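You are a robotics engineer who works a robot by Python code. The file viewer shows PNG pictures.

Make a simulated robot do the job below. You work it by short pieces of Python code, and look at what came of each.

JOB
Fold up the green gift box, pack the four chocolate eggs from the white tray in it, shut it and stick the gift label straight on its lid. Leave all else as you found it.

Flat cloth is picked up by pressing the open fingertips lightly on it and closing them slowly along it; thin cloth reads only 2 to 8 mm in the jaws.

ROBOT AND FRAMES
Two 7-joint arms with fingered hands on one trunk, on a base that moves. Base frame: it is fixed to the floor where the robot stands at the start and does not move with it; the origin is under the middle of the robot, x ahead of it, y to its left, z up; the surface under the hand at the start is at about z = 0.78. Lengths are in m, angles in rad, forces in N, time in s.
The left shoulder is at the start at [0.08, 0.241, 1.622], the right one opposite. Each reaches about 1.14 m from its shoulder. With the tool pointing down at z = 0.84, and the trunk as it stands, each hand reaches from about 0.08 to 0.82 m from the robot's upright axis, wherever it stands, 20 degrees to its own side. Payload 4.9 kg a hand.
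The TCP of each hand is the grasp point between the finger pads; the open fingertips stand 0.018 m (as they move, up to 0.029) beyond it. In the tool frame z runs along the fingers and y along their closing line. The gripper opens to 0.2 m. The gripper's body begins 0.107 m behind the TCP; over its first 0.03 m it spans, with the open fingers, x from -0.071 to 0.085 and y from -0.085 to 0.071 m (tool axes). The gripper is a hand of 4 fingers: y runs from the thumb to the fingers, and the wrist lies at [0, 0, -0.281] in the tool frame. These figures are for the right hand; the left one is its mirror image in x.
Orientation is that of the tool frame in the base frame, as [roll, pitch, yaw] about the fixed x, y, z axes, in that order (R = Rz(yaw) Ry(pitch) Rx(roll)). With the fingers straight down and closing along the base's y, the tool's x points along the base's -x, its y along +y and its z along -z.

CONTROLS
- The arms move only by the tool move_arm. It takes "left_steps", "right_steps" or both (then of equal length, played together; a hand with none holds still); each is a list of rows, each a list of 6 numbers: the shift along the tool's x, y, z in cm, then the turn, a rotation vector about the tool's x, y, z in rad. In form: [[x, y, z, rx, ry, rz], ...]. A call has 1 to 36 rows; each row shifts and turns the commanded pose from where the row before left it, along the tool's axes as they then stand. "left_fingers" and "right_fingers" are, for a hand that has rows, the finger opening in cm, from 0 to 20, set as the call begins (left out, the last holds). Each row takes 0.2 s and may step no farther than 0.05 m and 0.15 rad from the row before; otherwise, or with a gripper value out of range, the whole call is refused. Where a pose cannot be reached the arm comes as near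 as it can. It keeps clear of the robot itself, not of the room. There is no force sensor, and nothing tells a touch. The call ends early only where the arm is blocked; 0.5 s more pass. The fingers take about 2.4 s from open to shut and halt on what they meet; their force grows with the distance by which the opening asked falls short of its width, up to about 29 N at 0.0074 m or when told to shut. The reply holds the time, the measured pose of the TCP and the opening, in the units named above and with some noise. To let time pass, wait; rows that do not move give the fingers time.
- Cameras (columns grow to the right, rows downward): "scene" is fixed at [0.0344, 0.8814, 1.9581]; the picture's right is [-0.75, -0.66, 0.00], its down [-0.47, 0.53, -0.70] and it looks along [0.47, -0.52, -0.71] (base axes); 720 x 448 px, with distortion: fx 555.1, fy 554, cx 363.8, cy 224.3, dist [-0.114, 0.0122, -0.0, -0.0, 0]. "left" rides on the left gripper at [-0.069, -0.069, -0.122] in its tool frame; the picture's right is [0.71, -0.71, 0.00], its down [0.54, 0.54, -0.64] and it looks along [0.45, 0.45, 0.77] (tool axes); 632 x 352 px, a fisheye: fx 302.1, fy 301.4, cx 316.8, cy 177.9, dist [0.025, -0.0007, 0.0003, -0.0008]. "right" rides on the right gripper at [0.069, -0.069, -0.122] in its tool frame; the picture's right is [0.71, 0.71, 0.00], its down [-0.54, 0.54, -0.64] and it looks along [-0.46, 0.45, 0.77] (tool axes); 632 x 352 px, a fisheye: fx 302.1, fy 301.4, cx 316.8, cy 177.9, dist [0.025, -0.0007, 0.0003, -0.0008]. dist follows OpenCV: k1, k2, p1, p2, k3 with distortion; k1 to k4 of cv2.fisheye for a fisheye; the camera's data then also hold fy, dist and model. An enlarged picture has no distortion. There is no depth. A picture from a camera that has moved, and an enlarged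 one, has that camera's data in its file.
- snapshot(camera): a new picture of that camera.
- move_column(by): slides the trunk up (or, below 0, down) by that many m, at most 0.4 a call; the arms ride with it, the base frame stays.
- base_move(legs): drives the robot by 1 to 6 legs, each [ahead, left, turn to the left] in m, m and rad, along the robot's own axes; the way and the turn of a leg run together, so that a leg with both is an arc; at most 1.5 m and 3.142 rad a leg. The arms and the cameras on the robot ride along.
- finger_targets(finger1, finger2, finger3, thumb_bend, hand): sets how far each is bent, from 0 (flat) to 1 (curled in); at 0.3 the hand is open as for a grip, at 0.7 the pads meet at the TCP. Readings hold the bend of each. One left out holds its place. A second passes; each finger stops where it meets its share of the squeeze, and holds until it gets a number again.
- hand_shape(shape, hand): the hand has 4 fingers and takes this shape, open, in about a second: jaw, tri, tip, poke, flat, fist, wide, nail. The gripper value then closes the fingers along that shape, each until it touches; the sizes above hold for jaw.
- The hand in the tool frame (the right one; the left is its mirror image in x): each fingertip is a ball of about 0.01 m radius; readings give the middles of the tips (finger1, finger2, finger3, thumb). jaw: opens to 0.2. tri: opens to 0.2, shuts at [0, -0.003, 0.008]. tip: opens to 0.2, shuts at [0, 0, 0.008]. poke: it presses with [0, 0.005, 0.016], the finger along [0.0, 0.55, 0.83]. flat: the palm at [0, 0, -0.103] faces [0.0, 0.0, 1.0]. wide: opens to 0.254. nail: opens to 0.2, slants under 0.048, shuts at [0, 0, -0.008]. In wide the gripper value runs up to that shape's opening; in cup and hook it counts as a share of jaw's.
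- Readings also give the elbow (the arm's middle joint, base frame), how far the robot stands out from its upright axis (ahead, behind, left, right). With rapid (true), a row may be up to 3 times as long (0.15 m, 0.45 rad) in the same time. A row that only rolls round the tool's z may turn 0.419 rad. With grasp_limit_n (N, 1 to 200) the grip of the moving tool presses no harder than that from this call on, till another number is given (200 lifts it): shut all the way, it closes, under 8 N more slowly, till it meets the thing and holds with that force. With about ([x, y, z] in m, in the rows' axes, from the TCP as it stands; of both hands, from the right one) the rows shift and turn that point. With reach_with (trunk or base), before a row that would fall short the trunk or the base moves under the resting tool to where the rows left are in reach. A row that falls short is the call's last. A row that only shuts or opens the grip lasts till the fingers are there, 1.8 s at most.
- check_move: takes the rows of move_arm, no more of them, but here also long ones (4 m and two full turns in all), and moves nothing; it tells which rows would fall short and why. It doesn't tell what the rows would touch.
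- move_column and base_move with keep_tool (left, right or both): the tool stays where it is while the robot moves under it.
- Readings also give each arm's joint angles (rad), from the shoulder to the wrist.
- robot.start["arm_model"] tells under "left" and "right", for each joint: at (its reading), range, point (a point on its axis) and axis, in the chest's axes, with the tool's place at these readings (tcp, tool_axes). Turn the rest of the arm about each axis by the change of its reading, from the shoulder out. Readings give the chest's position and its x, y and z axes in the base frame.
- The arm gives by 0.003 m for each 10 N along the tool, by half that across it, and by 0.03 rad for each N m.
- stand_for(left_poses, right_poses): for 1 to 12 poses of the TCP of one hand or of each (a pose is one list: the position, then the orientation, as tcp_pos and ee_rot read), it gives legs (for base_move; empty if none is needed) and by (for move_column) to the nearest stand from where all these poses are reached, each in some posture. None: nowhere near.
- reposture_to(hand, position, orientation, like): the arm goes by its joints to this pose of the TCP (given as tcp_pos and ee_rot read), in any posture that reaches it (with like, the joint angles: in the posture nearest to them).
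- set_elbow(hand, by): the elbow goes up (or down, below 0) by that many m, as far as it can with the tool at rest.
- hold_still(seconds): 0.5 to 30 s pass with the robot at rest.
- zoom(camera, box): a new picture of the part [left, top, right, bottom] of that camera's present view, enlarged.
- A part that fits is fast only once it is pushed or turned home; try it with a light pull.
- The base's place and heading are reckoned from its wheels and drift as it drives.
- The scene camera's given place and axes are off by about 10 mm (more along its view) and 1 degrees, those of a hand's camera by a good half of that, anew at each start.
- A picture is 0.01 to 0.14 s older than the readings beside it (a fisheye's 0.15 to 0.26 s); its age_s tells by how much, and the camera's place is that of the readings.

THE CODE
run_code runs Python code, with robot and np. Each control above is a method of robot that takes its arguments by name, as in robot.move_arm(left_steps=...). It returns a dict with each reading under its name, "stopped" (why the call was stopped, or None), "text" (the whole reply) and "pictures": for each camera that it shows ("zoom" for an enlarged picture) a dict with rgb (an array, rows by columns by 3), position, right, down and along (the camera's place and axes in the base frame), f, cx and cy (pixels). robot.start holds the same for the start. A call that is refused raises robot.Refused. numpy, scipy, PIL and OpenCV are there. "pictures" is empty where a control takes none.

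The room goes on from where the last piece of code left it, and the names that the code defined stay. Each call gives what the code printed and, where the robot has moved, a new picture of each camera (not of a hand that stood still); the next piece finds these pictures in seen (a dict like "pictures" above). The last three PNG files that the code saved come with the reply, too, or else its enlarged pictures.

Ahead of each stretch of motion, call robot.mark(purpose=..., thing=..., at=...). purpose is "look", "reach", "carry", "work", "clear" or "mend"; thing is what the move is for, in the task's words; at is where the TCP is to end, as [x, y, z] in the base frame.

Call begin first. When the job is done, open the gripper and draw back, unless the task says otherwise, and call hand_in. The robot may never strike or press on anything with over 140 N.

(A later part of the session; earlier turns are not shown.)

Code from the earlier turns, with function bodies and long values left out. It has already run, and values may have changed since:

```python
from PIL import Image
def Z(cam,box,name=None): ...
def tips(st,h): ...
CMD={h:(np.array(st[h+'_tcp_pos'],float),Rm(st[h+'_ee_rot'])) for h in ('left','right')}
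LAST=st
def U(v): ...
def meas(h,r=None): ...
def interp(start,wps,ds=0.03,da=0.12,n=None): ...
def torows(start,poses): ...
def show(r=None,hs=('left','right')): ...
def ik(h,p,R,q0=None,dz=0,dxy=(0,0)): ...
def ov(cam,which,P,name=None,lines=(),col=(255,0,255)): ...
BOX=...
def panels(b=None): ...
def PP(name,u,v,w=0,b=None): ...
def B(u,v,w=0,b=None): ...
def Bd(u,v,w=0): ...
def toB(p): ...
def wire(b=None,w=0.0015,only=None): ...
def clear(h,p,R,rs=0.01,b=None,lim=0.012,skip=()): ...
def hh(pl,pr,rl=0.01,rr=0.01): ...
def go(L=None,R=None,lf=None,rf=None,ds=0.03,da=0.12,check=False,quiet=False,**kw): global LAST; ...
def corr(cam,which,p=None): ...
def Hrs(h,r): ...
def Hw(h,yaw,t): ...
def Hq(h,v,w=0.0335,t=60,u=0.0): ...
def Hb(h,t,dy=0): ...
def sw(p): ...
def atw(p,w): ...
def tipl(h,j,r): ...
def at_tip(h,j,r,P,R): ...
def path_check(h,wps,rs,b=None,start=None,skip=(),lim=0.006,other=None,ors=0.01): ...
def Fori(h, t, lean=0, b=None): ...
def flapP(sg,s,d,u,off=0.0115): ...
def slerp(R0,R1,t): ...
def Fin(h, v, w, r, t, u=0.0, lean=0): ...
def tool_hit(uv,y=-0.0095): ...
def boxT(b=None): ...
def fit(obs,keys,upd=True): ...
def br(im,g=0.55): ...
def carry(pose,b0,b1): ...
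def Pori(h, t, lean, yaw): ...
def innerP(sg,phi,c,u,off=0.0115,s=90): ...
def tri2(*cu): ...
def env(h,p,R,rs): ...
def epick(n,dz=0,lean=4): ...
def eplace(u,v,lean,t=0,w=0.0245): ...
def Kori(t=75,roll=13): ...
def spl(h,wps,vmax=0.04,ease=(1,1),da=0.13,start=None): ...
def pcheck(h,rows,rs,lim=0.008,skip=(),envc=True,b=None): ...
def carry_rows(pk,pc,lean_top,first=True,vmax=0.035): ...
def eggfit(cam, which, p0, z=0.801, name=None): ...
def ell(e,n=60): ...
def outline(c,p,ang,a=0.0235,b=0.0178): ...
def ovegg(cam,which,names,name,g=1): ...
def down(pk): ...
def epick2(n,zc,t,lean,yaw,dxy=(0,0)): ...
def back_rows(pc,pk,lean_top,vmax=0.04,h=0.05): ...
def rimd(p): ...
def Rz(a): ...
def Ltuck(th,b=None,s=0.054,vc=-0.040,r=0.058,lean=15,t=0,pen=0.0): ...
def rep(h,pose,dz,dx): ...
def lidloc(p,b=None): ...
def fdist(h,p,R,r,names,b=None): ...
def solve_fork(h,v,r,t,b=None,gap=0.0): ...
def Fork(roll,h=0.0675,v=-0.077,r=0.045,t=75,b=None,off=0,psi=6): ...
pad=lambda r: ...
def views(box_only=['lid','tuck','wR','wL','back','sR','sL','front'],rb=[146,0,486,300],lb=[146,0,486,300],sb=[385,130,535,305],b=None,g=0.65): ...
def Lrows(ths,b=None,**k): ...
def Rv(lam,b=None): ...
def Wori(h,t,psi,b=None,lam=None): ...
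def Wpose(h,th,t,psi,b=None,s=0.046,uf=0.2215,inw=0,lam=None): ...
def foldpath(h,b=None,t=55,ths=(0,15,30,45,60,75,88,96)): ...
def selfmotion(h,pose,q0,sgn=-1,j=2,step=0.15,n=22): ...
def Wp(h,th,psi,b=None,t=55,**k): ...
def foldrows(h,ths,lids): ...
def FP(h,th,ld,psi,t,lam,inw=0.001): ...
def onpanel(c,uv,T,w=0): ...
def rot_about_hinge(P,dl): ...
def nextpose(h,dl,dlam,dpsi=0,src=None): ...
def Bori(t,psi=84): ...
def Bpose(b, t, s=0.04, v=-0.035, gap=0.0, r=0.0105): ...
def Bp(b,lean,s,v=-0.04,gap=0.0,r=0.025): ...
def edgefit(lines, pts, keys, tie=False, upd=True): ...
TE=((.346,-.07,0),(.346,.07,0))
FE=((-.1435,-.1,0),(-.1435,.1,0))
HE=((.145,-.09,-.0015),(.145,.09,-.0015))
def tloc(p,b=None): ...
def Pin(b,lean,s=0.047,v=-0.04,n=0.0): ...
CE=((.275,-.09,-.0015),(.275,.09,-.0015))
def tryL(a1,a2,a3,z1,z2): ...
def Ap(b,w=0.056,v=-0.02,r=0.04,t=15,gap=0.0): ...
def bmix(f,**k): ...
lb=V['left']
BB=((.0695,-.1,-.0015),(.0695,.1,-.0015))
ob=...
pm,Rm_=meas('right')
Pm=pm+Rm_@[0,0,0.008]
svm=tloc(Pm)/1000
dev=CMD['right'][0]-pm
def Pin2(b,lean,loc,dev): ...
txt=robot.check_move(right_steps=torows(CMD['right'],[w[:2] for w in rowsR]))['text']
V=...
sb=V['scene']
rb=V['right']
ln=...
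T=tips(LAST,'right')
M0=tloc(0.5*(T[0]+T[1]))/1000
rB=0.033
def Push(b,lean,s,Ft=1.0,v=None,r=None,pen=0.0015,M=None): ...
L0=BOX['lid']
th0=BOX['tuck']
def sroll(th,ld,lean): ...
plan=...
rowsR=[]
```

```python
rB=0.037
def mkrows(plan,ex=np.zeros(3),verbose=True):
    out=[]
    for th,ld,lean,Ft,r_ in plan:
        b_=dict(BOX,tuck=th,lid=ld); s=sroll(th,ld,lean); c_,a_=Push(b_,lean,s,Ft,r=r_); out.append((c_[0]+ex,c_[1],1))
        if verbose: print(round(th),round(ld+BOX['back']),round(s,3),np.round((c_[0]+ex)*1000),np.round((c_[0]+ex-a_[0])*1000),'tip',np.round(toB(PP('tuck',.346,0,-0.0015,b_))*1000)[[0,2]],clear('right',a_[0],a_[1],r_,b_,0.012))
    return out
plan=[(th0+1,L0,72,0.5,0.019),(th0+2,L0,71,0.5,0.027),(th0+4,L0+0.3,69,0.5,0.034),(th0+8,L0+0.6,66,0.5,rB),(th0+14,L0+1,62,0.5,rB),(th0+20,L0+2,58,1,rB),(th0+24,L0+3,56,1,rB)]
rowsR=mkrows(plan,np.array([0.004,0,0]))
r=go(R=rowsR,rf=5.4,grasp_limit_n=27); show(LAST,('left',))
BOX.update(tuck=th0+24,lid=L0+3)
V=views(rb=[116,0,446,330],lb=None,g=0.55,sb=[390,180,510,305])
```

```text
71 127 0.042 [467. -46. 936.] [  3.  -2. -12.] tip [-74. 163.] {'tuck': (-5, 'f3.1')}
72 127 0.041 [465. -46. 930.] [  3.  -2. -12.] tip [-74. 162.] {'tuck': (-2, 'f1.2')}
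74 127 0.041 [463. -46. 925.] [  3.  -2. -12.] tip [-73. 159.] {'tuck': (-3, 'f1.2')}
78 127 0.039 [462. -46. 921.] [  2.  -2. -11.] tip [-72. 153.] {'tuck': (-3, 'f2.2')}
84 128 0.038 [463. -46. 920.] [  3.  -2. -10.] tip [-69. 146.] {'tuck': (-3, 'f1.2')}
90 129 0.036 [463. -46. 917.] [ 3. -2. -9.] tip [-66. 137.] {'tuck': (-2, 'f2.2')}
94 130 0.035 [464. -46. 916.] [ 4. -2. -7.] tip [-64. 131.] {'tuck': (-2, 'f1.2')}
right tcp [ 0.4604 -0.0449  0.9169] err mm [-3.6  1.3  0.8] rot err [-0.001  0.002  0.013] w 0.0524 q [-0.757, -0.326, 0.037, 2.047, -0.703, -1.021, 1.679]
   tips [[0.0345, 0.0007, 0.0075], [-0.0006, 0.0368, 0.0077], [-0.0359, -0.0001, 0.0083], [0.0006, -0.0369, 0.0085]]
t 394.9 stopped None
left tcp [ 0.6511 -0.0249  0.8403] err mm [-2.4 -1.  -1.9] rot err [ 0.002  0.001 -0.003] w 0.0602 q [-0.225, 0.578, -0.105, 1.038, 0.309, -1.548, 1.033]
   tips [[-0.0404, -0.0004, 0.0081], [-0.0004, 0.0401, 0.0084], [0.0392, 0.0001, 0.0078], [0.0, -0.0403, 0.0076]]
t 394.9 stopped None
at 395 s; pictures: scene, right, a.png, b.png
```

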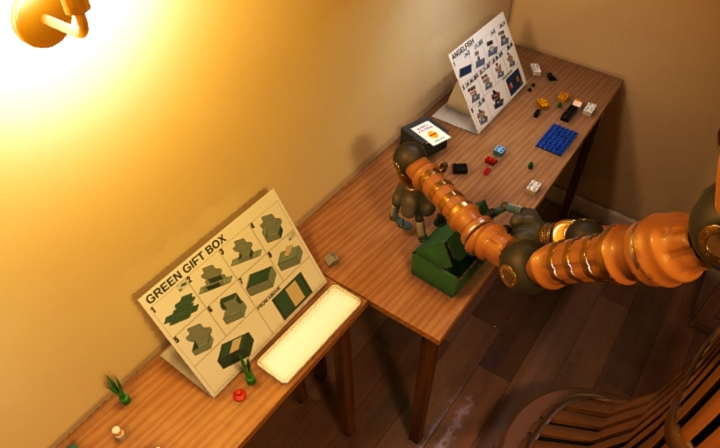

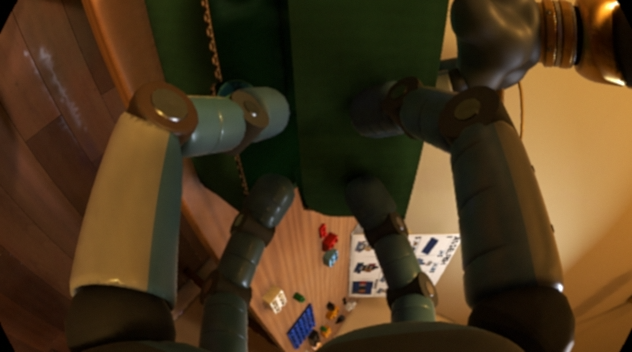

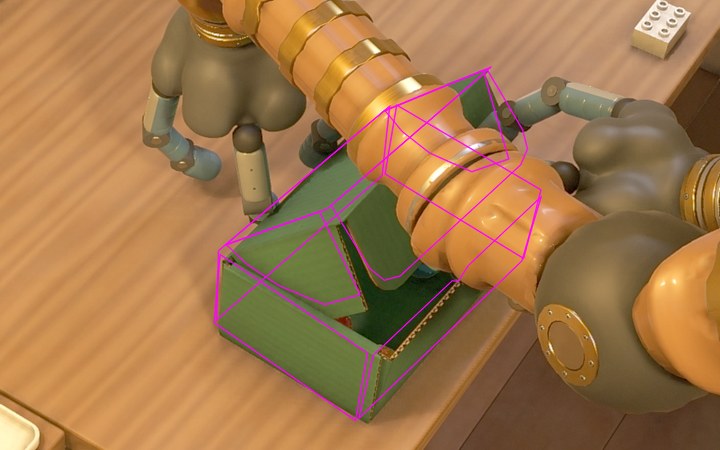

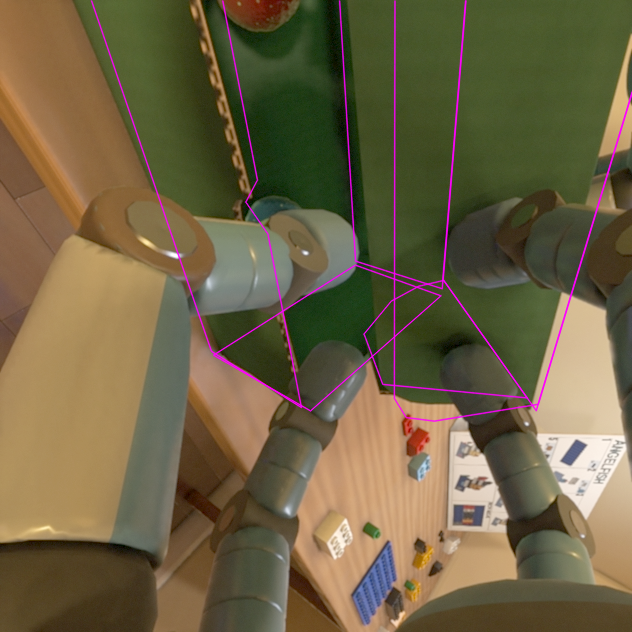

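```python
sb=V['scene']; rb=V['right']; lb=Z('left',[266,0,596,330]); Image.fromarray(br(lb['rgb'],0.55)).save('c.png')
ob=[('scene',sb,(219,333),'base',(.0695,.110,-.0015)),('scene',sb,(222,261),'back',(.146,.1052,-.0015)),('scene',sb,(372,423),'base',(-.0695,.110,-.0015)),
     ('scene',sb,(339,222),'lid',(.275,.0975,0)),('scene',sb,(389,357),'front',(-.1435,.1052,0)),('scene',sb,(485,71),'lid',(.275,-.0975,-.0015))]
TEo=((.346,-.07,-.0015),(.346,.07,-.0015))
ln=[('right',rb,(349,20),'tuck',*TEo),('right',rb,(374,330),'tuck',*TEo),('right',rb,(199,20),'front',*FE),('right',rb,(293,365),'front',*FE),('right',rb,(626,10),'lid',*CE),('right',rb,(556,310),'lid',*CE),('scene',sb,(410,274),'tuck',*TE)]
edgefit(ln,ob,['x','y','yaw','lid','tuck','front','back'])
T=tips(LAST,'right'); print([tloc(t) for t in T]); print({k:round(v[0]*1000,1) for k,v in fdist('left',*meas('left'),0.04,['back','lid']).items()})
for z_,w,n in ((sb,'scene','a.png'),(rb,'right','b.png'),(lb,'left','c.png')):
    zz=dict(z_); zz['rgb']=br(z_['rgb'],0.55); ov(zz,w,[],n,wire(BOX,0,['lid','tuck','back','sL','sR','front']))
print('tip',np.round(toB(PP('tuck',.346,0,-0.0015))*1000),'front top',np.round(toB(PP('front',-.1435,0,0.0015))*1000))
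```

```text
{'x': 0.5229, 'y': -0.0137, 'yaw': 2.4376, 'lid': 48.3123, 'tuck': 103.0362, 'front': 87.0119, 'back': 84.9021} [-0.7, 0.4, -1.0, -1.8, -0.2, 2.0, 1.2, 0.1, 0.7, 0.9, 1.4, -0.7, -0.1, 0.6, 0.4, 0.4, 1.1, -1.3, -0.1]
[array([ 30.7,  -5.7, -13.3]), array([ 31.5, -56. , -15.4]), array([ 82.5, -53.4, -15.1]), array([ 81.2,  -1.6, -12.4])]
{0: np.float64(66.3), 1: np.float64(73.7), 2: np.float64(4.0), 3: np.float64(1.3)}
tip [-55.   0. 115.] front top [-70.  -0.  77.]
at 395 s; pictures: a.png, b.png, c.png
```

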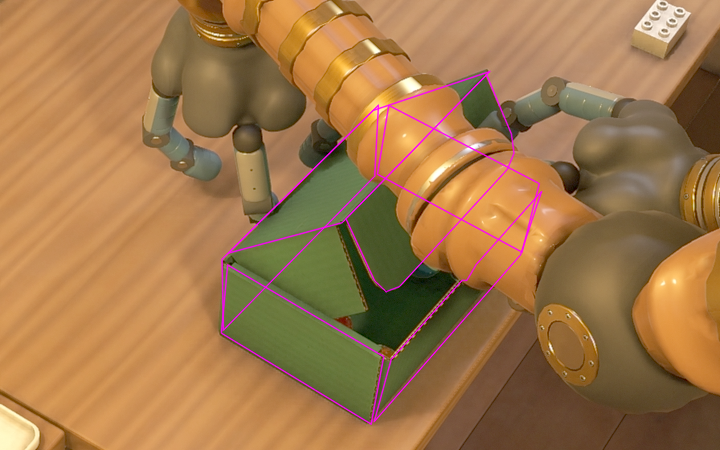

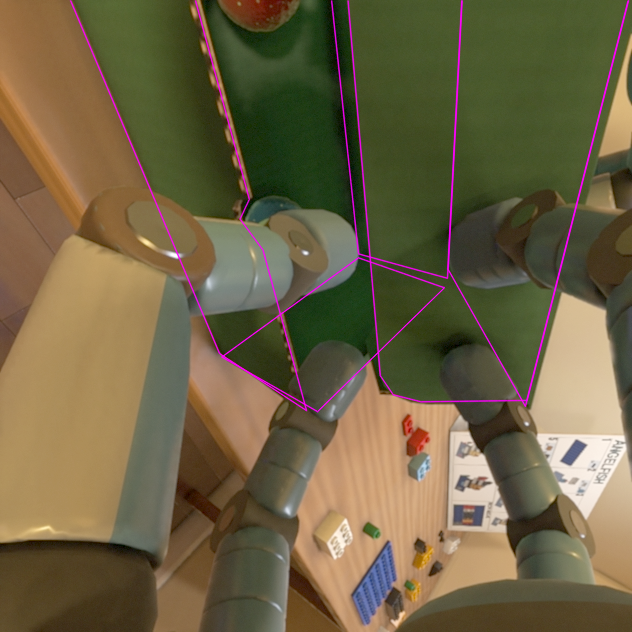

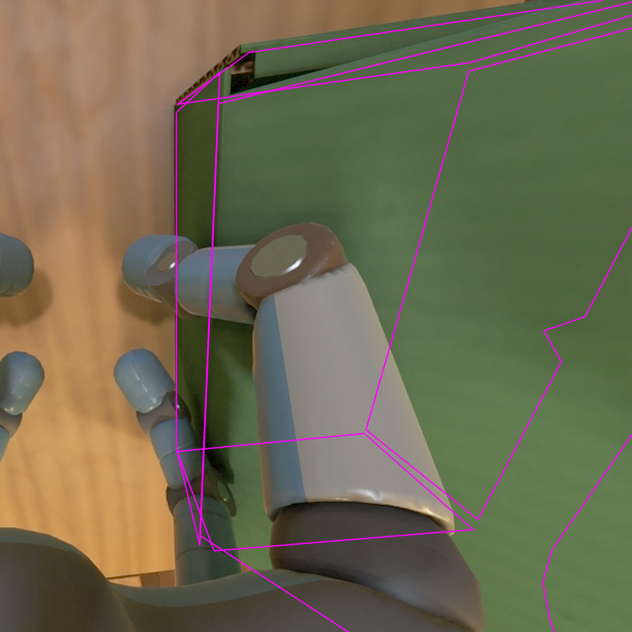

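```python
pm,Rm_=meas('right'); dev=CMD['right'][0]-pm
Mloc=tloc(pm+Rm_@(0.5*(tipl('right',0,rB)+tipl('right',1,rB))))/1000; print(Mloc,dev)
L1,T1=BOX['lid'],BOX['tuck']
def Push2(th,ld,lean,yaw,ex):
    b_=dict(BOX,tuck=th,lid=ld); R=Fori('right',0,lean,dict(BOX,yaw=yaw))
    s=Mloc[0]-0.0095*np.deg2rad((th-T1)+(ld-L1)+(56-lean))
    p=PP('tuck',0.275+s,Mloc[1],Mloc[2],b_)-R@(0.5*(tipl('right',0,rB)+tipl('right',1,rB)))
    print(round(th),round(ld+BOX['back']),round(s,3),np.round(p*1000),'tip',np.round(toB(PP('tuck',.346,0,-0.0015,b_))*1000)[[0,2]],clear('right',p,R,rB,b_,0.014))
    return (p+dev+ex,R,1)
rowsR=[Push2(th,L1+dl,lean,yw,np.array(ex)) for th,dl,lean,yw,ex in ((103,3,55,-1,(0,0,-.001)),(102.5,8,54,0,(.001,0,-.002)),(102,13,53,1,(.002,0,-.002)),(101.5,18,52,1.5,(.003,0,-.002)),(101,22,51,1.5,(.003,0,-.002)),(100.5,24,50,1.5,(.003,0,-.002)))]
r=go(R=rowsR); show(LAST,('left',))
BOX.update(tuck=100.5,lid=L1+24)
V=views(rb=[116,0,446,330],lb=None,g=0.55,sb=[390,180,510,305])
```

```text
[ 0.0302 -0.0297 -0.0134] [ 0.00355398 -0.00131339 -0.0008196 ]
103 136 0.03 [457. -45. 912.] tip [-57. 108.] {'tuck': (0, 'f1.2')}
102 141 0.029 [451. -46. 902.] tip [-59.  97.] {'front': (11, 'f3.2'), 'tuck': (0, 'f1.2')}
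102 146 0.028 [446. -46. 892.] tip [-61.  85.] {'front': (7, 'f3.2'), 'tuck': (0, 'f1.2')}
102 151 0.027 [442. -47. 882.] tip [-62.  73.] {'front': (8, 'f3.2'), 'tuck': (0, 'f1.2')}
101 155 0.026 [439. -47. 874.] tip [-62.  64.] {'front': (11, 'f4.2'), 'tuck': (0, 'f1.2')}
100 157 0.026 [437. -47. 870.] tip [-62.  59.] {'front': (13, 'f4.2'), 'tuck': (0, 'f1.2')}
right tcp [ 0.4419 -0.047   0.8679] err mm [-2.   1.   0.5] rot err [ 0.     0.005 -0.001] w 0.0521 q [-0.777, -0.346, 0.072, 2.002, -0.583, -1.005, 1.625]
   tips [[0.0375, 0.0002, 0.0085], [-0.0006, 0.0368, 0.0077], [-0.0372, 0.001, 0.0081], [0.0005, -0.0367, 0.0088]]
t 397.2 stopped None
left tcp [ 0.6512 -0.025   0.8401] err mm [-2.3 -1.1 -2.1] rot err [0.002 0.002 0.   ] w 0.0602 q [-0.225, 0.576, -0.105, 1.038, 0.309, -1.546, 1.035]
   tips [[-0.0404, -0.0004, 0.0081], [-0.0004, 0.0401, 0.0084], [0.0412, -0.0003, 0.0084], [0.0, -0.0403, 0.0076]]
t 397.2 stopped None
at 397 s; pictures: scene, right, a.png, b.png
```

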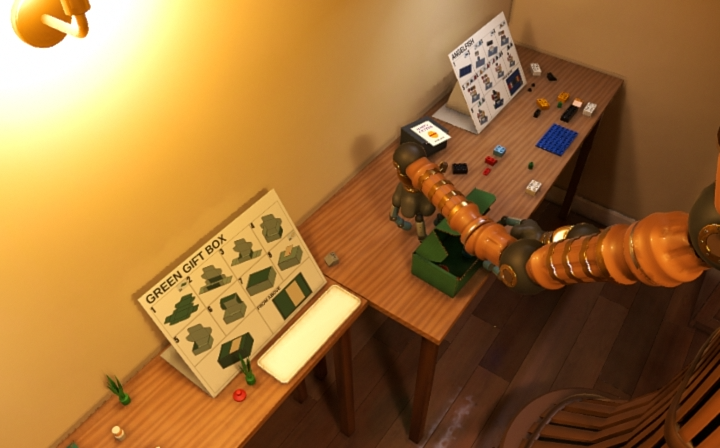

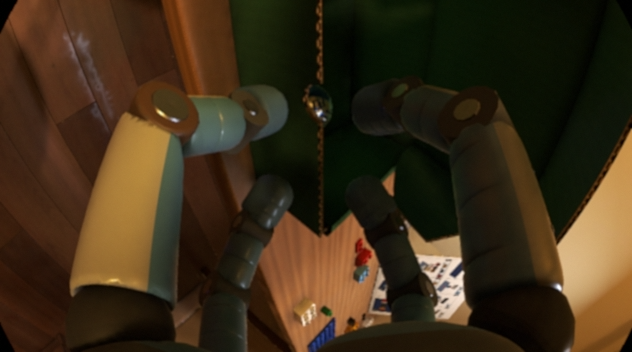

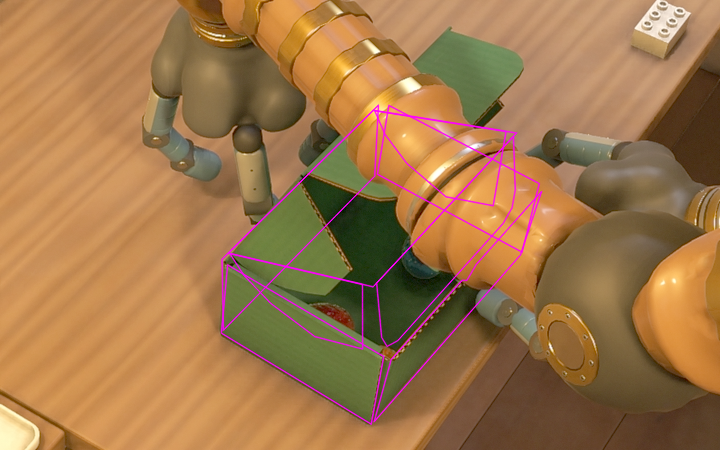

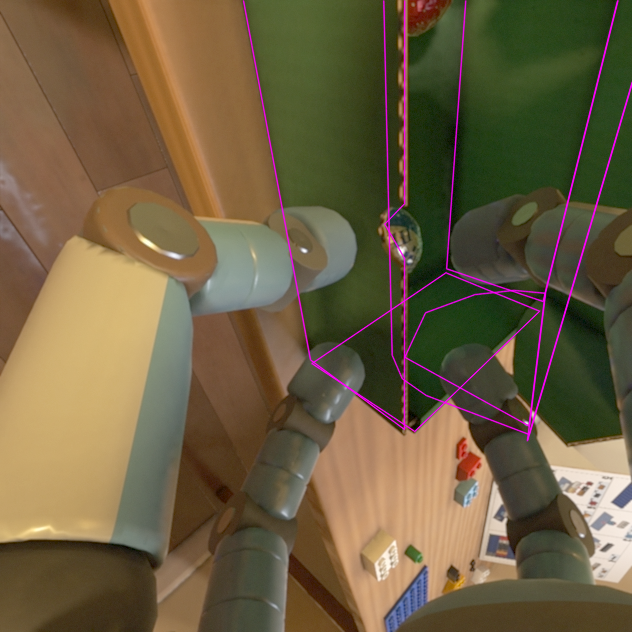

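```python
a=Z('scene',[402,225,462,285]); Image.fromarray(br(a['rgb'],0.5)).save('a.png')
sr=robot.snapshot(camera='right')['pictures']['right']; Image.fromarray(br(sr['rgb'],0.42)).resize((1264,704),Image.LANCZOS).save('b.png')
lb=Z('left',[366,0,632,266]); Image.fromarray(br(lb['rgb'],0.5)).save('c.png')
```

```text
at 397 s; pictures: a.png, b.png, c.png
```

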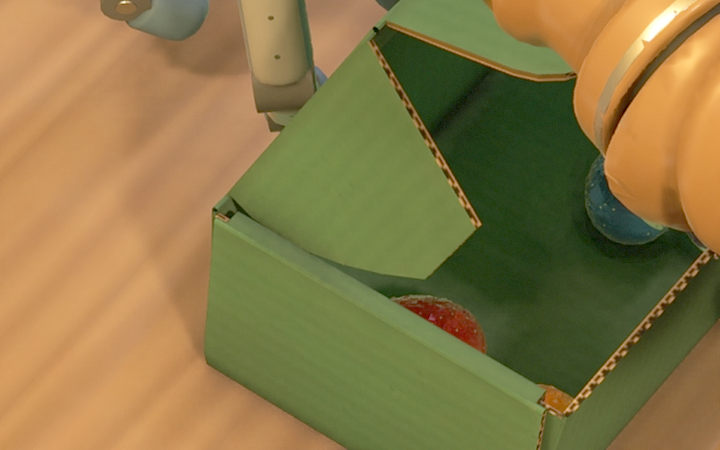

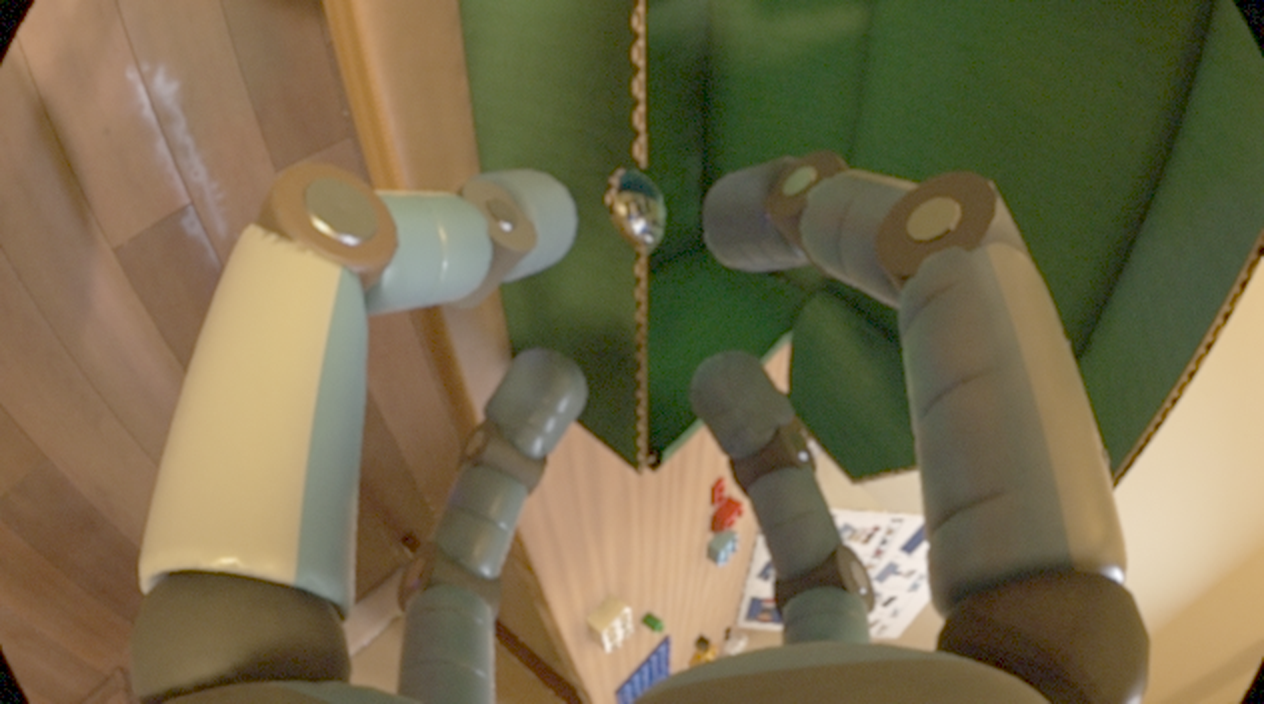

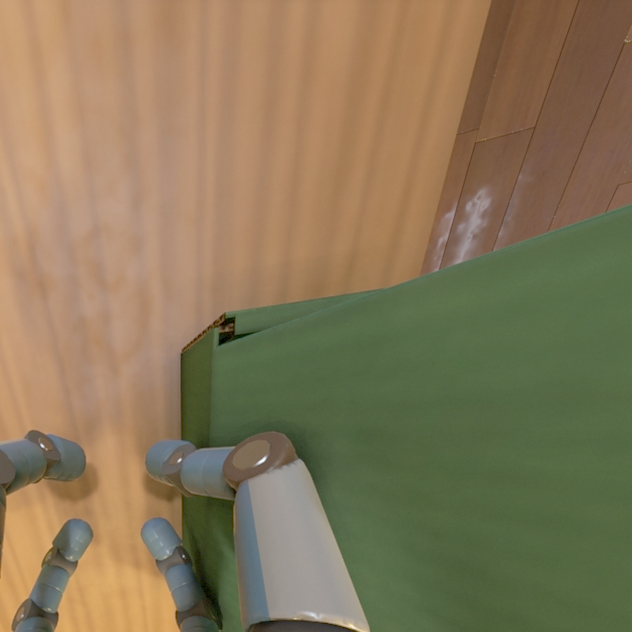

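```python
sb=V['scene']; a2=Z('scene',[455,180,505,230]); Image.fromarray(br(a2['rgb'],0.5)).save('a.png')
BOX.update(lid=30,tuck=58,wL=89,wR=70)
ob=[('scene',sb,(219,333),'base',(.0695,.110,-.0015)),('scene',sb,(222,261),'back',(.146,.1052,-.0015)),('scene',sb,(372,423),'base',(-.0695,.110,-.0015)),
    ('scene',sb,(302,178),'lid',(.275,.0975,0)),('scene',sb,(389,357),'front',(-.1435,.1052,0)),('scene',sb,(449,28),'lid',(.275,-.0975,-.0015))]
ln=[('right',sr,(630,122),'tuck',*TE),('right',sr,(560,238),'tuck',*TE),('right',sr,(320,10),'front',*FE),('right',sr,(322,220),'front',*FE),('scene',sb,(515,77),'tuck',*TE)]
edgefit(ln,ob,['x','y','yaw','lid','tuck','back'])
for nm,uv in (('L low corner',(428,279)),('L up corner',(480,225))):
    print(nm,np.round((onpanel(corr(a,'scene'),uv,panels()['wL'][0],-0.0015)-[.145,.0975,0])*1000,1))
print(tri2((corr(sr,'right'),(426,240)),(corr(sb,'scene'),(497,115))))
Ls=[]
for th in (55,70,89): Ls+=wire(dict(BOX,wR=th),0,['wR'])
zr=Z('right',[326,90,526,290]); zz=dict(zr); zz['rgb']=br(zr['rgb'],0.45); ov(zz,'right',[],'b.png',Ls+wire(BOX,0,['aR']))
zz=dict(a2); zz['rgb']=br(a2['rgb'],0.5); ov(zz,'scene',[],'c.png',Ls+wire(BOX,0,['tuck']))
```

```text
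{'x': 0.5241, 'y': -0.0133, 'yaw': 3.0268, 'lid': 28.0608, 'tuck': 53.222, 'back': 86.3593} [-1.1, 0.7, -0.4, -1.0, -0.1, 1.9, 0.7, -0.8, 0.8, 0.8, 0.6, -1.1, 0.4, -0.3, 0.6, 0.3, -0.1]
L low corner [52.8 69.8 -1.5]
L up corner [95.1 68.1 -1.5]
(array([ 0.4954, -0.1107,  0.92  ]), [3.7, 3.7])
at 397 s; pictures: a.png, b.png, c.png
```

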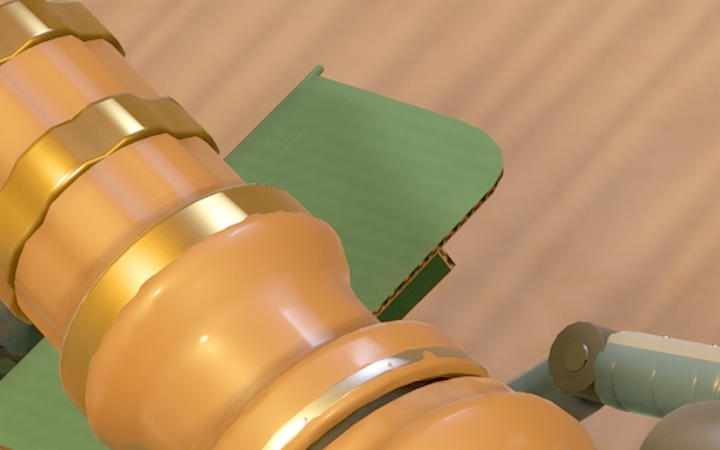

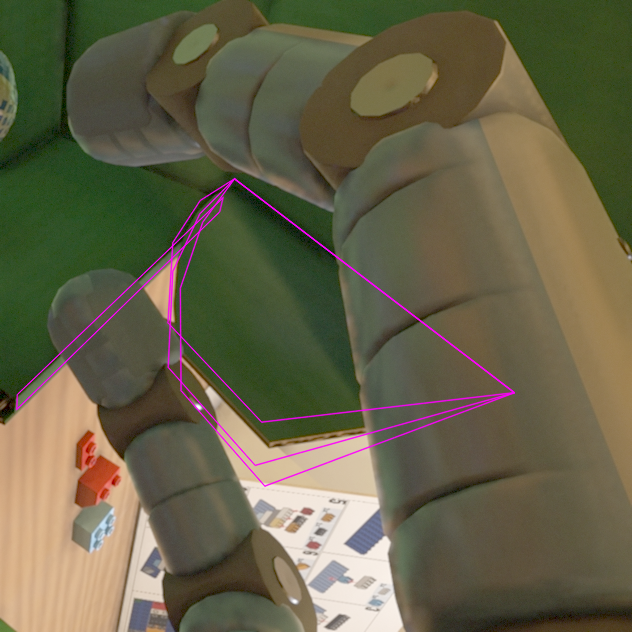

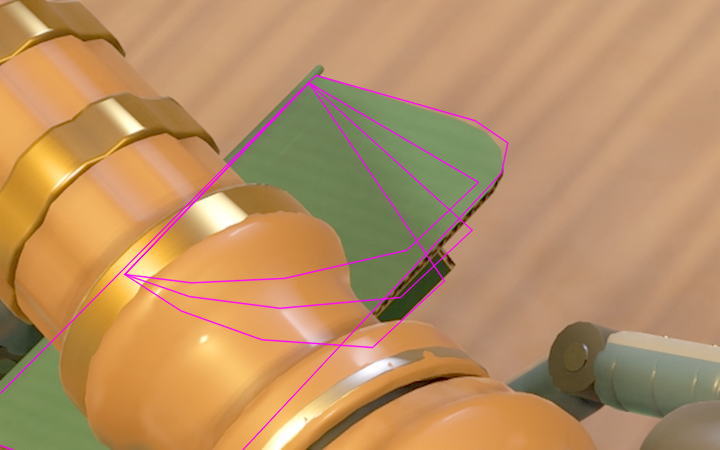

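```python
BOX.update(wL=89,wR=83)
print([ (n,np.round(Pori('right',0,0,0)@tipl('right',j,0.042),3)) for j,n in enumerate(('f1','f2','f3','th'))])
rC=0.042; vC=-0.022
def pairs(R,r):
    T=[tipl('right',j,r) for j in range(4)]; x=[(Pori('right',0,0,0)@t)[0] for t in T]
    fr=np.mean([t for t,a in zip(T,x) if a<0],0); bk=np.mean([t for t,a in zip(T,x) if a>0],0); return fr,bk
FR,BK=pairs(None,rC)
def Cp(b,lean,s,gap=0.0):
    R=Pori('right',0,lean,b['yaw']); return (PP('tuck',0.275+s,vC,-0.0125-gap,b)-R@FR,R)
bk=BOX['back']
q=[-0.4,0.2,-0.15,2.0,-0.2,-1.8,-0.3]
for tot,th,lean,s in ((114.4,53,22,0.054),(120,62,21,0.052),(127,72,20,0.049),(131,83,19,0.046),(134,94,19,0.044),(136,101,20,0.042),(140,101,22,0.042),(146,101,28,0.042),(152,101,34,0.042),(156,101,38,0.042)):
    b_=dict(BOX,lid=tot-bk,tuck=th); w=Cp(b_,lean,s); q,e1,e2,el=ik('right',w[0],w[1],q)
    print(tot,th,lean,np.round(w[0]*1000),'q6 %.2f q7 %.2f'%(q[5],q[6]),'back pair',np.round((lidloc(w[0]+w[1]@BK,b_)-[.275,0,0])*1000),'tip',np.round(toB(PP('tuck',.346,0,-0.0015,b_))*1000)[[0,2]],clear('right',w[0],w[1],rC,b_,0.012))
wA=Ap(BOX,v=-0.018,t=24,gap=0.003); print(wA[0],CMD['left'][0],clear('left',wA[0],wA[1],0.04,None,0.02))
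c0=CMD['right']; w0=Cp(BOX,22,0.054,0.012)
WR=[(c0[0]+Bd(-0.025,0,0.03),slerp(c0[1],w0[1],0.15)),(B(-0.118,-0.028,0.19),slerp(c0[1],w0[1],0.5)),(B(-0.10,-0.024,0.258),slerp(c0[1],w0[1],0.82)),(B(-0.045,vC,0.272),w0[1]),w0]
rowsR=spl('right',WR,vmax=0.032)
for k,w in enumerate(rowsR): print(k,np.round(toB(w[0]),3),clear('right',w[0],w[1],rC,None,0.025),hh(wA,w[:2],0.04,rC))
rowsL=[(p,R,1) for p,R in interp(CMD['left'],[(wA[0],wA[1],5)])]; n=len(rowsR)
print(robot.check_move(left_steps=torows(CMD['left'],pad(rowsL)),right_steps=torows(CMD['right'],pad(rowsR)))['text'][:400])
```

```text
[('f1', array([-0.03 ,  0.03 , -0.008])), ('f2', array([ 0.03 ,  0.03 , -0.008])), ('f3', array([ 0.03 , -0.03 , -0.008])), ('th', array([-0.03 , -0.03 , -0.008]))]
114.4 53 22 [ 519.  -36. 1018.] q6 -1.87 q7 -0.45 back pair [ 40. -22. -24.] tip [-50. 214.] {'tuck': (0, 'f4.2')}
120 62 21 [505. -36. 999.] q6 -1.85 q7 -0.44 back pair [ 26. -22. -19.] tip [-63. 190.] {'tuck': (0, 'f1.2')}
127 72 20 [495. -37. 975.] q6 -1.82 q7 -0.43 back pair [ 10. -22. -14.] tip [-73. 160.] {'lid': (5, 'f2.2'), 'tuck': (0, 'f1.2')}
131 83 19 [493. -37. 957.] q6 -1.79 q7 -0.43 back pair [ -4. -22. -11.] tip [-72. 138.] {'lid': (-2, 'f3.2'), 'tuck': (-1, 'f2.2')}
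134 94 19 [495. -37. 944.] q6 -1.76 q7 -0.43 back pair [-16. -22.  -9.] tip [-66. 120.] {'lid': (-3, 'f3.2'), 'tuck': (0, 'f1.2')}
136 101 20 [496. -37. 937.] q6 -1.72 q7 -0.42 back pair [-22. -22. -10.] tip [-61. 110.] {'lid': (-3, 'f2.2'), 'tuck': (0, 'f1.2')}
140 101 22 [492. -37. 929.] q6 -1.67 q7 -0.42 back pair [-24. -22.  -9.] tip [-62. 101.] {'lid': (-4, 'f3.2'), 'tuck': (0, 'f4.2')}
146 101 28 [485. -37. 917.] q6 -1.52 q7 -0.39 back pair [-24. -22.  -9.] tip [-64.  86.] {'lid': (-4, 'f2.2'), 'tuck': (0, 'f1.2')}
152 101 34 [479. -38. 905.] q6 -1.36 q7 -0.35 back pair [-24. -22.  -9.] tip [-64.  72.] {'lid': (-4, 'f2.2'), 'tuck': (0, 'f1.2')}
156 101 38 [476. -38. 896.] q6 -1.25 q7 -0.32 back pair [-24. -22.  -9.] tip [-63.  62.] {'front': (4, 'f4.2'), 'lid': (-4, 'f2.2'), 'tuck': (0, 'f4.2')}
[ 0.64981771 -0.02146018  0.84180836] [ 0.65347771 -0.02393433  0.84222741] {'back': (3, 'f3.1'), 'lid': (3, 'f4.1')}
0 [-0.09  -0.03   0.096] {'front': (18, 'f3.2')} (120, 'f4.0', 'f2.2')
1 [-0.103 -0.031  0.111] {} (129, 'f4.0', 'f2.2')
2 [-0.109 -0.03   0.126] {} (132, 'f4.0', 'f2.2')
3 [-0.113 -0.03   0.141] {} (136, 'f4.0', 'f2.2')
4 [-0.115 -0.029  0.156] {'tuck': (25, 'f2.1')} (140, 'f4.0', 'f2.2')
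5 [-0.117 -0.029  0.171] {'tuck': (21, 'f2.1')} (143, 'f4.0', 'f2.2')
6 [-0.118 -0.028  0.187] {'tuck': (17, 'f2.2')} (145, 'lobe', 'f2.2')
7 [-0.117 -0.027  0.203] {'tuck': (17, 'f2.2')} (144, 'lobe', 'f2.2')
8 [-0.115 -0.027  0.221] {'tuck': (23, 'f2.2')} (144, 'lobe', 'f2.2')
9 [-0.11  -0.026  0.239] {} (144, 'lobe', 'f2.2')
10 [-0.104 -0.025  0.253] {} (143, 'lobe', 'f2.2')
11 [-0.094 -0.023  0.262] {} (138, 'lobe', 'f2.2')
12 [-0.07  -0.023  0.269] {} (121, 'lobe', 'f2.2')
13 [-0.043 -0.022  0.272] {} (101, 'lobe', 'f2.2')
14 [-0.017 -0.022  0.26 ] {'tuck': (18, 'f1.2')} (73, 'lobe', 'f2.2')
15 [-0.004 -0.022  0.251] {'tuck': (12, 'f1.2')} (58, 'lobe', 'f2.2')
every row is in reach
left fingertips at the last pose, as now bent (base frame): [[0.676, -0.052, 0.846], [0.68, -0.001, 0.823], [0.622, 0.004, 0.822], [0.619, -0.048, 0.846]]
right fingertips at the last pose, as now bent (base frame): [[0.496, -0.009, 1.012], [0.544, -0.006, 1.032], [0.547, -0.058, 1.032], [0.499, -0.061, 1.012]]
at 397 s; pictures: scene
```

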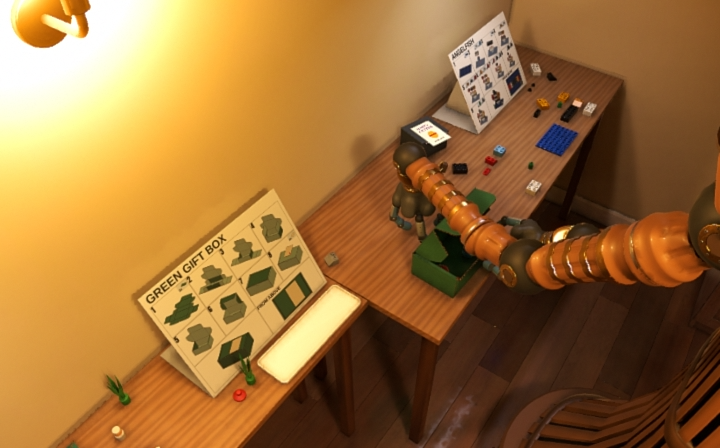

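```python
WR=[(c0[0]+Bd(-0.028,0,0.03),slerp(c0[1],w0[1],0.15)),(B(-0.126,-0.028,0.19),slerp(c0[1],w0[1],0.5)),(B(-0.105,-0.024,0.261),slerp(c0[1],w0[1],0.82)),(B(-0.045,vC,0.275),w0[1]),w0]
rowsR=spl('right',WR,vmax=0.032)
wA=Ap(BOX,v=-0.018,t=24,gap=0.004); rowsL=[(wA[0]+[0.002,0,0],wA[1],5)]
robot.mark(purpose='mend',thing='tuck flap of the gift box lid',at=w0[0].round(3).tolist())
r=go(L=rowsL,R=rowsR,rf=6.4)
V=views(rb=[146,0,486,300],lb=[266,0,596,330],g=0.55,sb=[390,170,515,305])
print([tloc(t) for t in tips(LAST,'right')])
```

```text
left tcp [ 0.6526 -0.0214  0.8428] err mm [-0.3  0.   1. ] rot err [0.    0.004 0.003] w 0.0602 q [-0.192, 0.555, -0.044, 1.042, 0.436, -1.527, 0.942]
   tips [[-0.0404, -0.0004, 0.0081], [-0.0004, 0.0401, 0.0084], [0.04, -0.0001, 0.0081], [0.0, -0.0384, 0.0083]]
right tcp [ 0.5213 -0.0316  1.0299] err mm [0.  3.9 0.3] rot err [-0.002  0.007  0.004] w 0.0618 q [-0.901, 0.223, 0.506, 2.07, -0.243, -1.89, -0.578]
   tips [[0.0419, 0.0006, 0.0083], [-0.0005, 0.0417, 0.0072], [-0.0419, -0.0008, 0.0079], [-0.0003, -0.0414, 0.009]]
t 400.8 stopped None
[array([ 53.8,  11.8, -25.2]), array([  5.4,  11.2, -59.1]), array([  5.4, -48.2, -58.3]), array([ 53. , -47.7, -24.9])]
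at 401 s; pictures: scene, right, left, a.png, b.png, c.png
```

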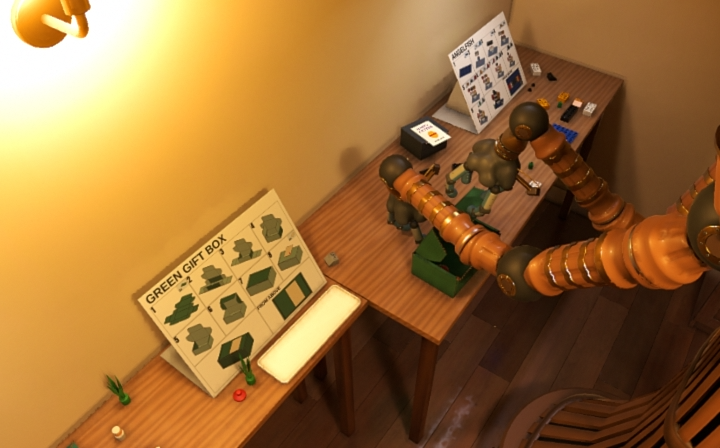

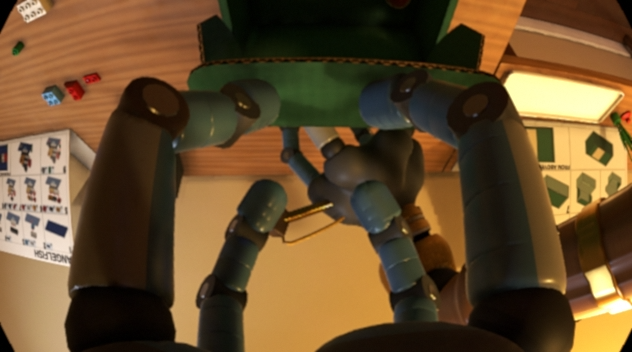

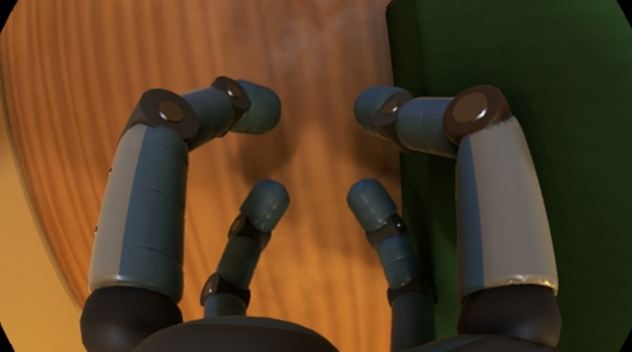

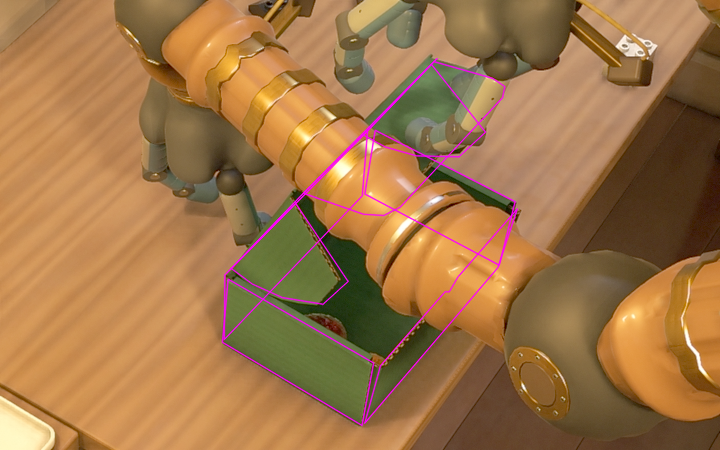

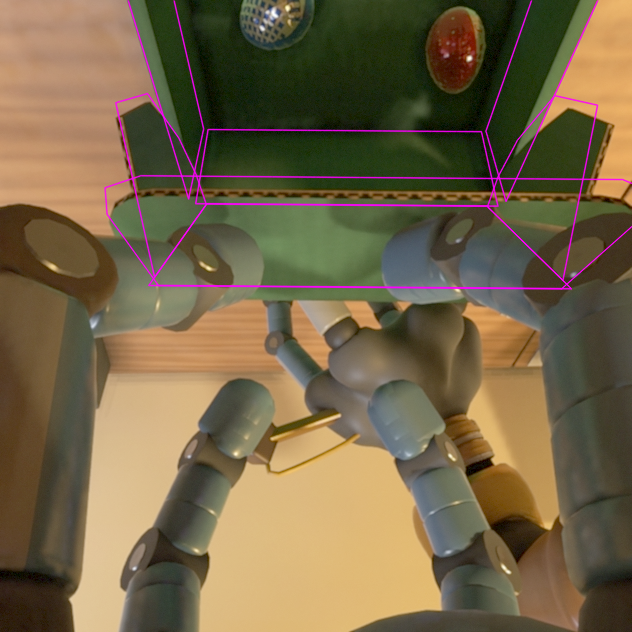

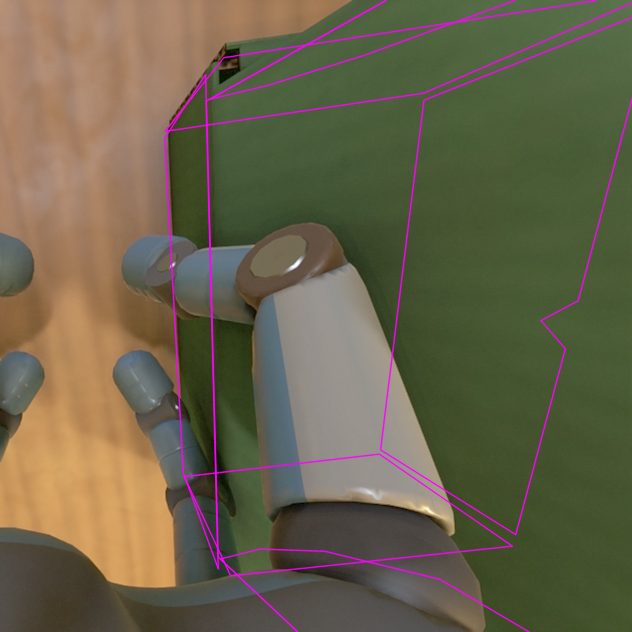

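```python
BOX['lid']-=2
def Cs(tot,th,s,lean0,ex=(0,0,0),pen=0.0,verbose=True):
    b_=dict(BOX,lid=tot-BOX['back'],tuck=th); lean=lean0
    for k in range(40):
        w=Cp(b_,lean,s); l=lidloc(w[0]+w[1]@BK,b_)-[.275,0,0]
        d=-l[2] if l[0]<0 else np.hypot(l[0],l[2])
        if d>=0.0125-pen: break
        lean+=0.5
    if verbose: print(tot,th,lean,np.round(w[0]*1000),np.round(l*1000),'tip',np.round(toB(PP('tuck',.346,0,-0.0015,b_))*1000)[[0,2]])
    return (w[0]+np.array(ex)+[0.001,-0.003,0],w[1],1)
rowsR=[Cs(112.5,53,0.054,22,(0,0,0.004)),Cs(116,57,0.053,22),Cs(121,62,0.052,21),Cs(126,69,0.050,21,(0,0,-.001)),Cs(130,77,0.048,21,(.001,0,-.002)),Cs(132,83,0.047,21,(.002,0,-.002))]
endp=Cs(156,101,0.042,20)[0]
robot.mark(purpose='work',thing='tuck flap of the gift box lid',at=endp.round(3).tolist())
r=go(R=rowsR); show(LAST,('left',))
BOX.update(lid=132-BOX['back'],tuck=83,wL=89,wR=89)
V=views(rb=[146,0,486,300],lb=[266,0,596,330],g=0.55,sb=[390,180,515,305])
print([tloc(t) for t in tips(LAST,'right')])
```

```text
112.5 53 22 [ 524.  -35. 1021.] [ 42. -22. -24.] tip [-45. 218.]
116 57 22 [ 514.  -36. 1011.] [ 35. -22. -22.] tip [-54. 205.]
121 62 21 [503. -36. 996.] [ 25. -22. -18.] tip [-65. 188.]
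126 69 21 [495. -37. 980.] [ 14. -22. -15.] tip [-72. 167.]
130 77 21 [491. -37. 964.] [  4. -22. -12.] tip [-75. 147.]
132 83 27.0 [488. -37. 958.] [  3. -22. -12.] tip [-73. 135.]
156 101 40.0 [475. -38. 897.] [-22. -22. -10.] tip [-63.  62.]
right tcp [ 0.4889 -0.0376  0.9559] err mm [-2.3  2.6  0.2] rot err [0.001 0.003 0.   ] w 0.0635 q [-0.953, -0.005, 0.463, 2.086, -0.192, -1.648, -0.405]
   tips [[0.0419, 0.0002, 0.008], [0.0003, 0.0394, 0.0079], [-0.0417, 0.0001, 0.0085], [0.0002, -0.0416, 0.0086]]
t 402.5 stopped None
left tcp [ 0.6525 -0.0219  0.8432] err mm [-0.4 -0.5  1.4] rot err [0.002 0.002 0.004] w 0.06 q [-0.192, 0.559, -0.044, 1.037, 0.436, -1.525, 0.942]
   tips [[-0.0404, -0.0004, 0.0081], [-0.0004, 0.0401, 0.0084], [0.0395, 0.0006, 0.0085], [0.0, -0.0384, 0.0083]]
t 402.5 stopped None
[array([ 47.2,   7.4, -11.1]), array([-9.4,  5.7, -3.1]), array([-11.1, -51.8,  -2.2]), array([ 47.4, -51.6, -10.5])]
at 402 s; pictures: scene, right, a.png, b.png, c.png
```

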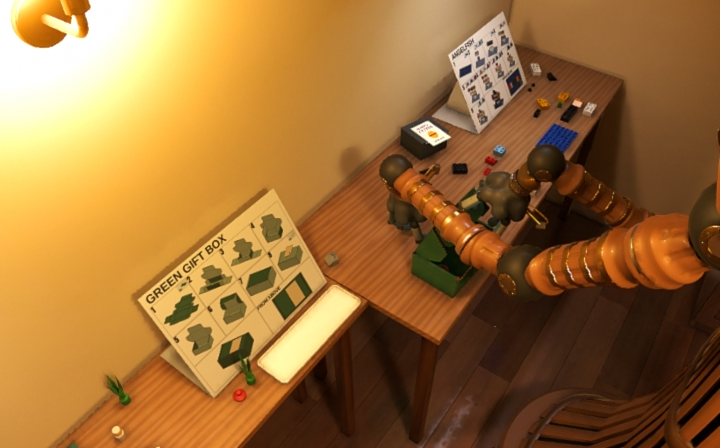

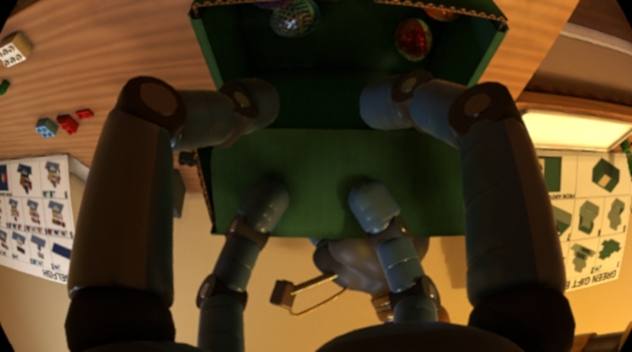

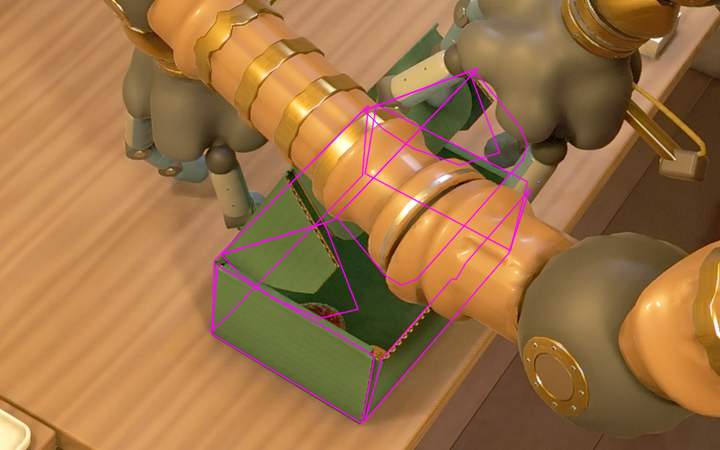

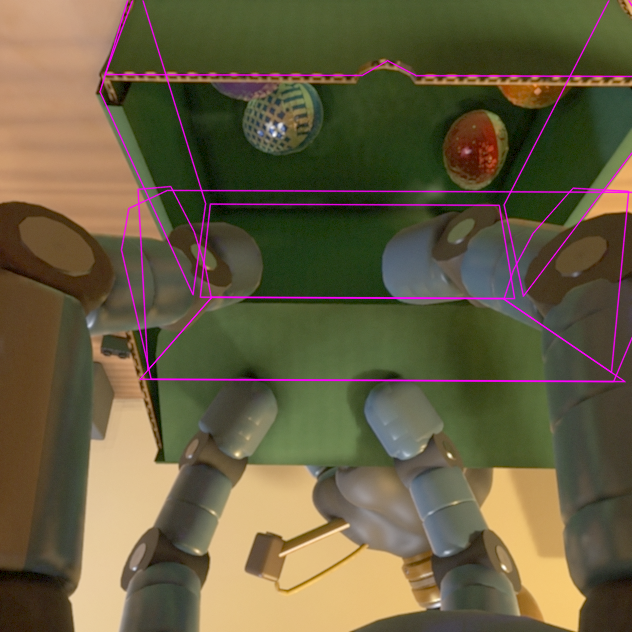

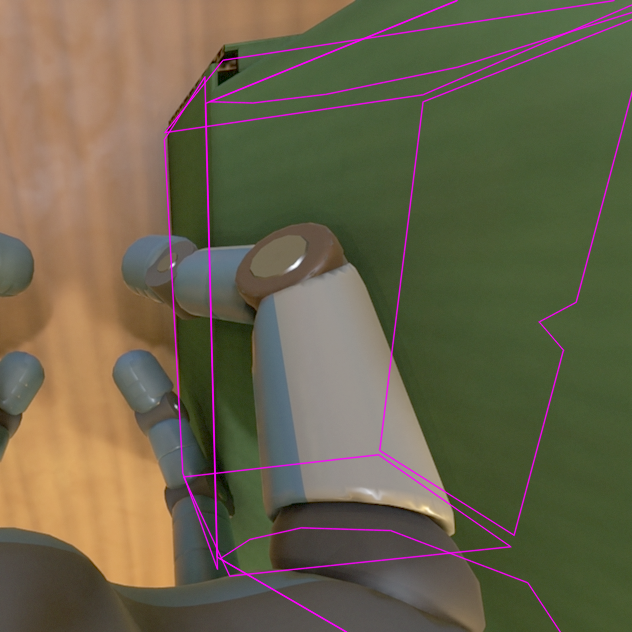

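```python
a=Z('scene',[402,225,462,285]); Image.fromarray(br(a['rgb'],0.5)).save('a.png')
lz=Z('left',[360,-0,480,100]); Image.fromarray(br(lz['rgb'],0.45)).save('b.png')
a2=Z('scene',[455,178,505,228]); Image.fromarray(br(a2['rgb'],0.5)).save('c.png')
```

```text
at 402 s; pictures: a.png, b.png, c.png
```

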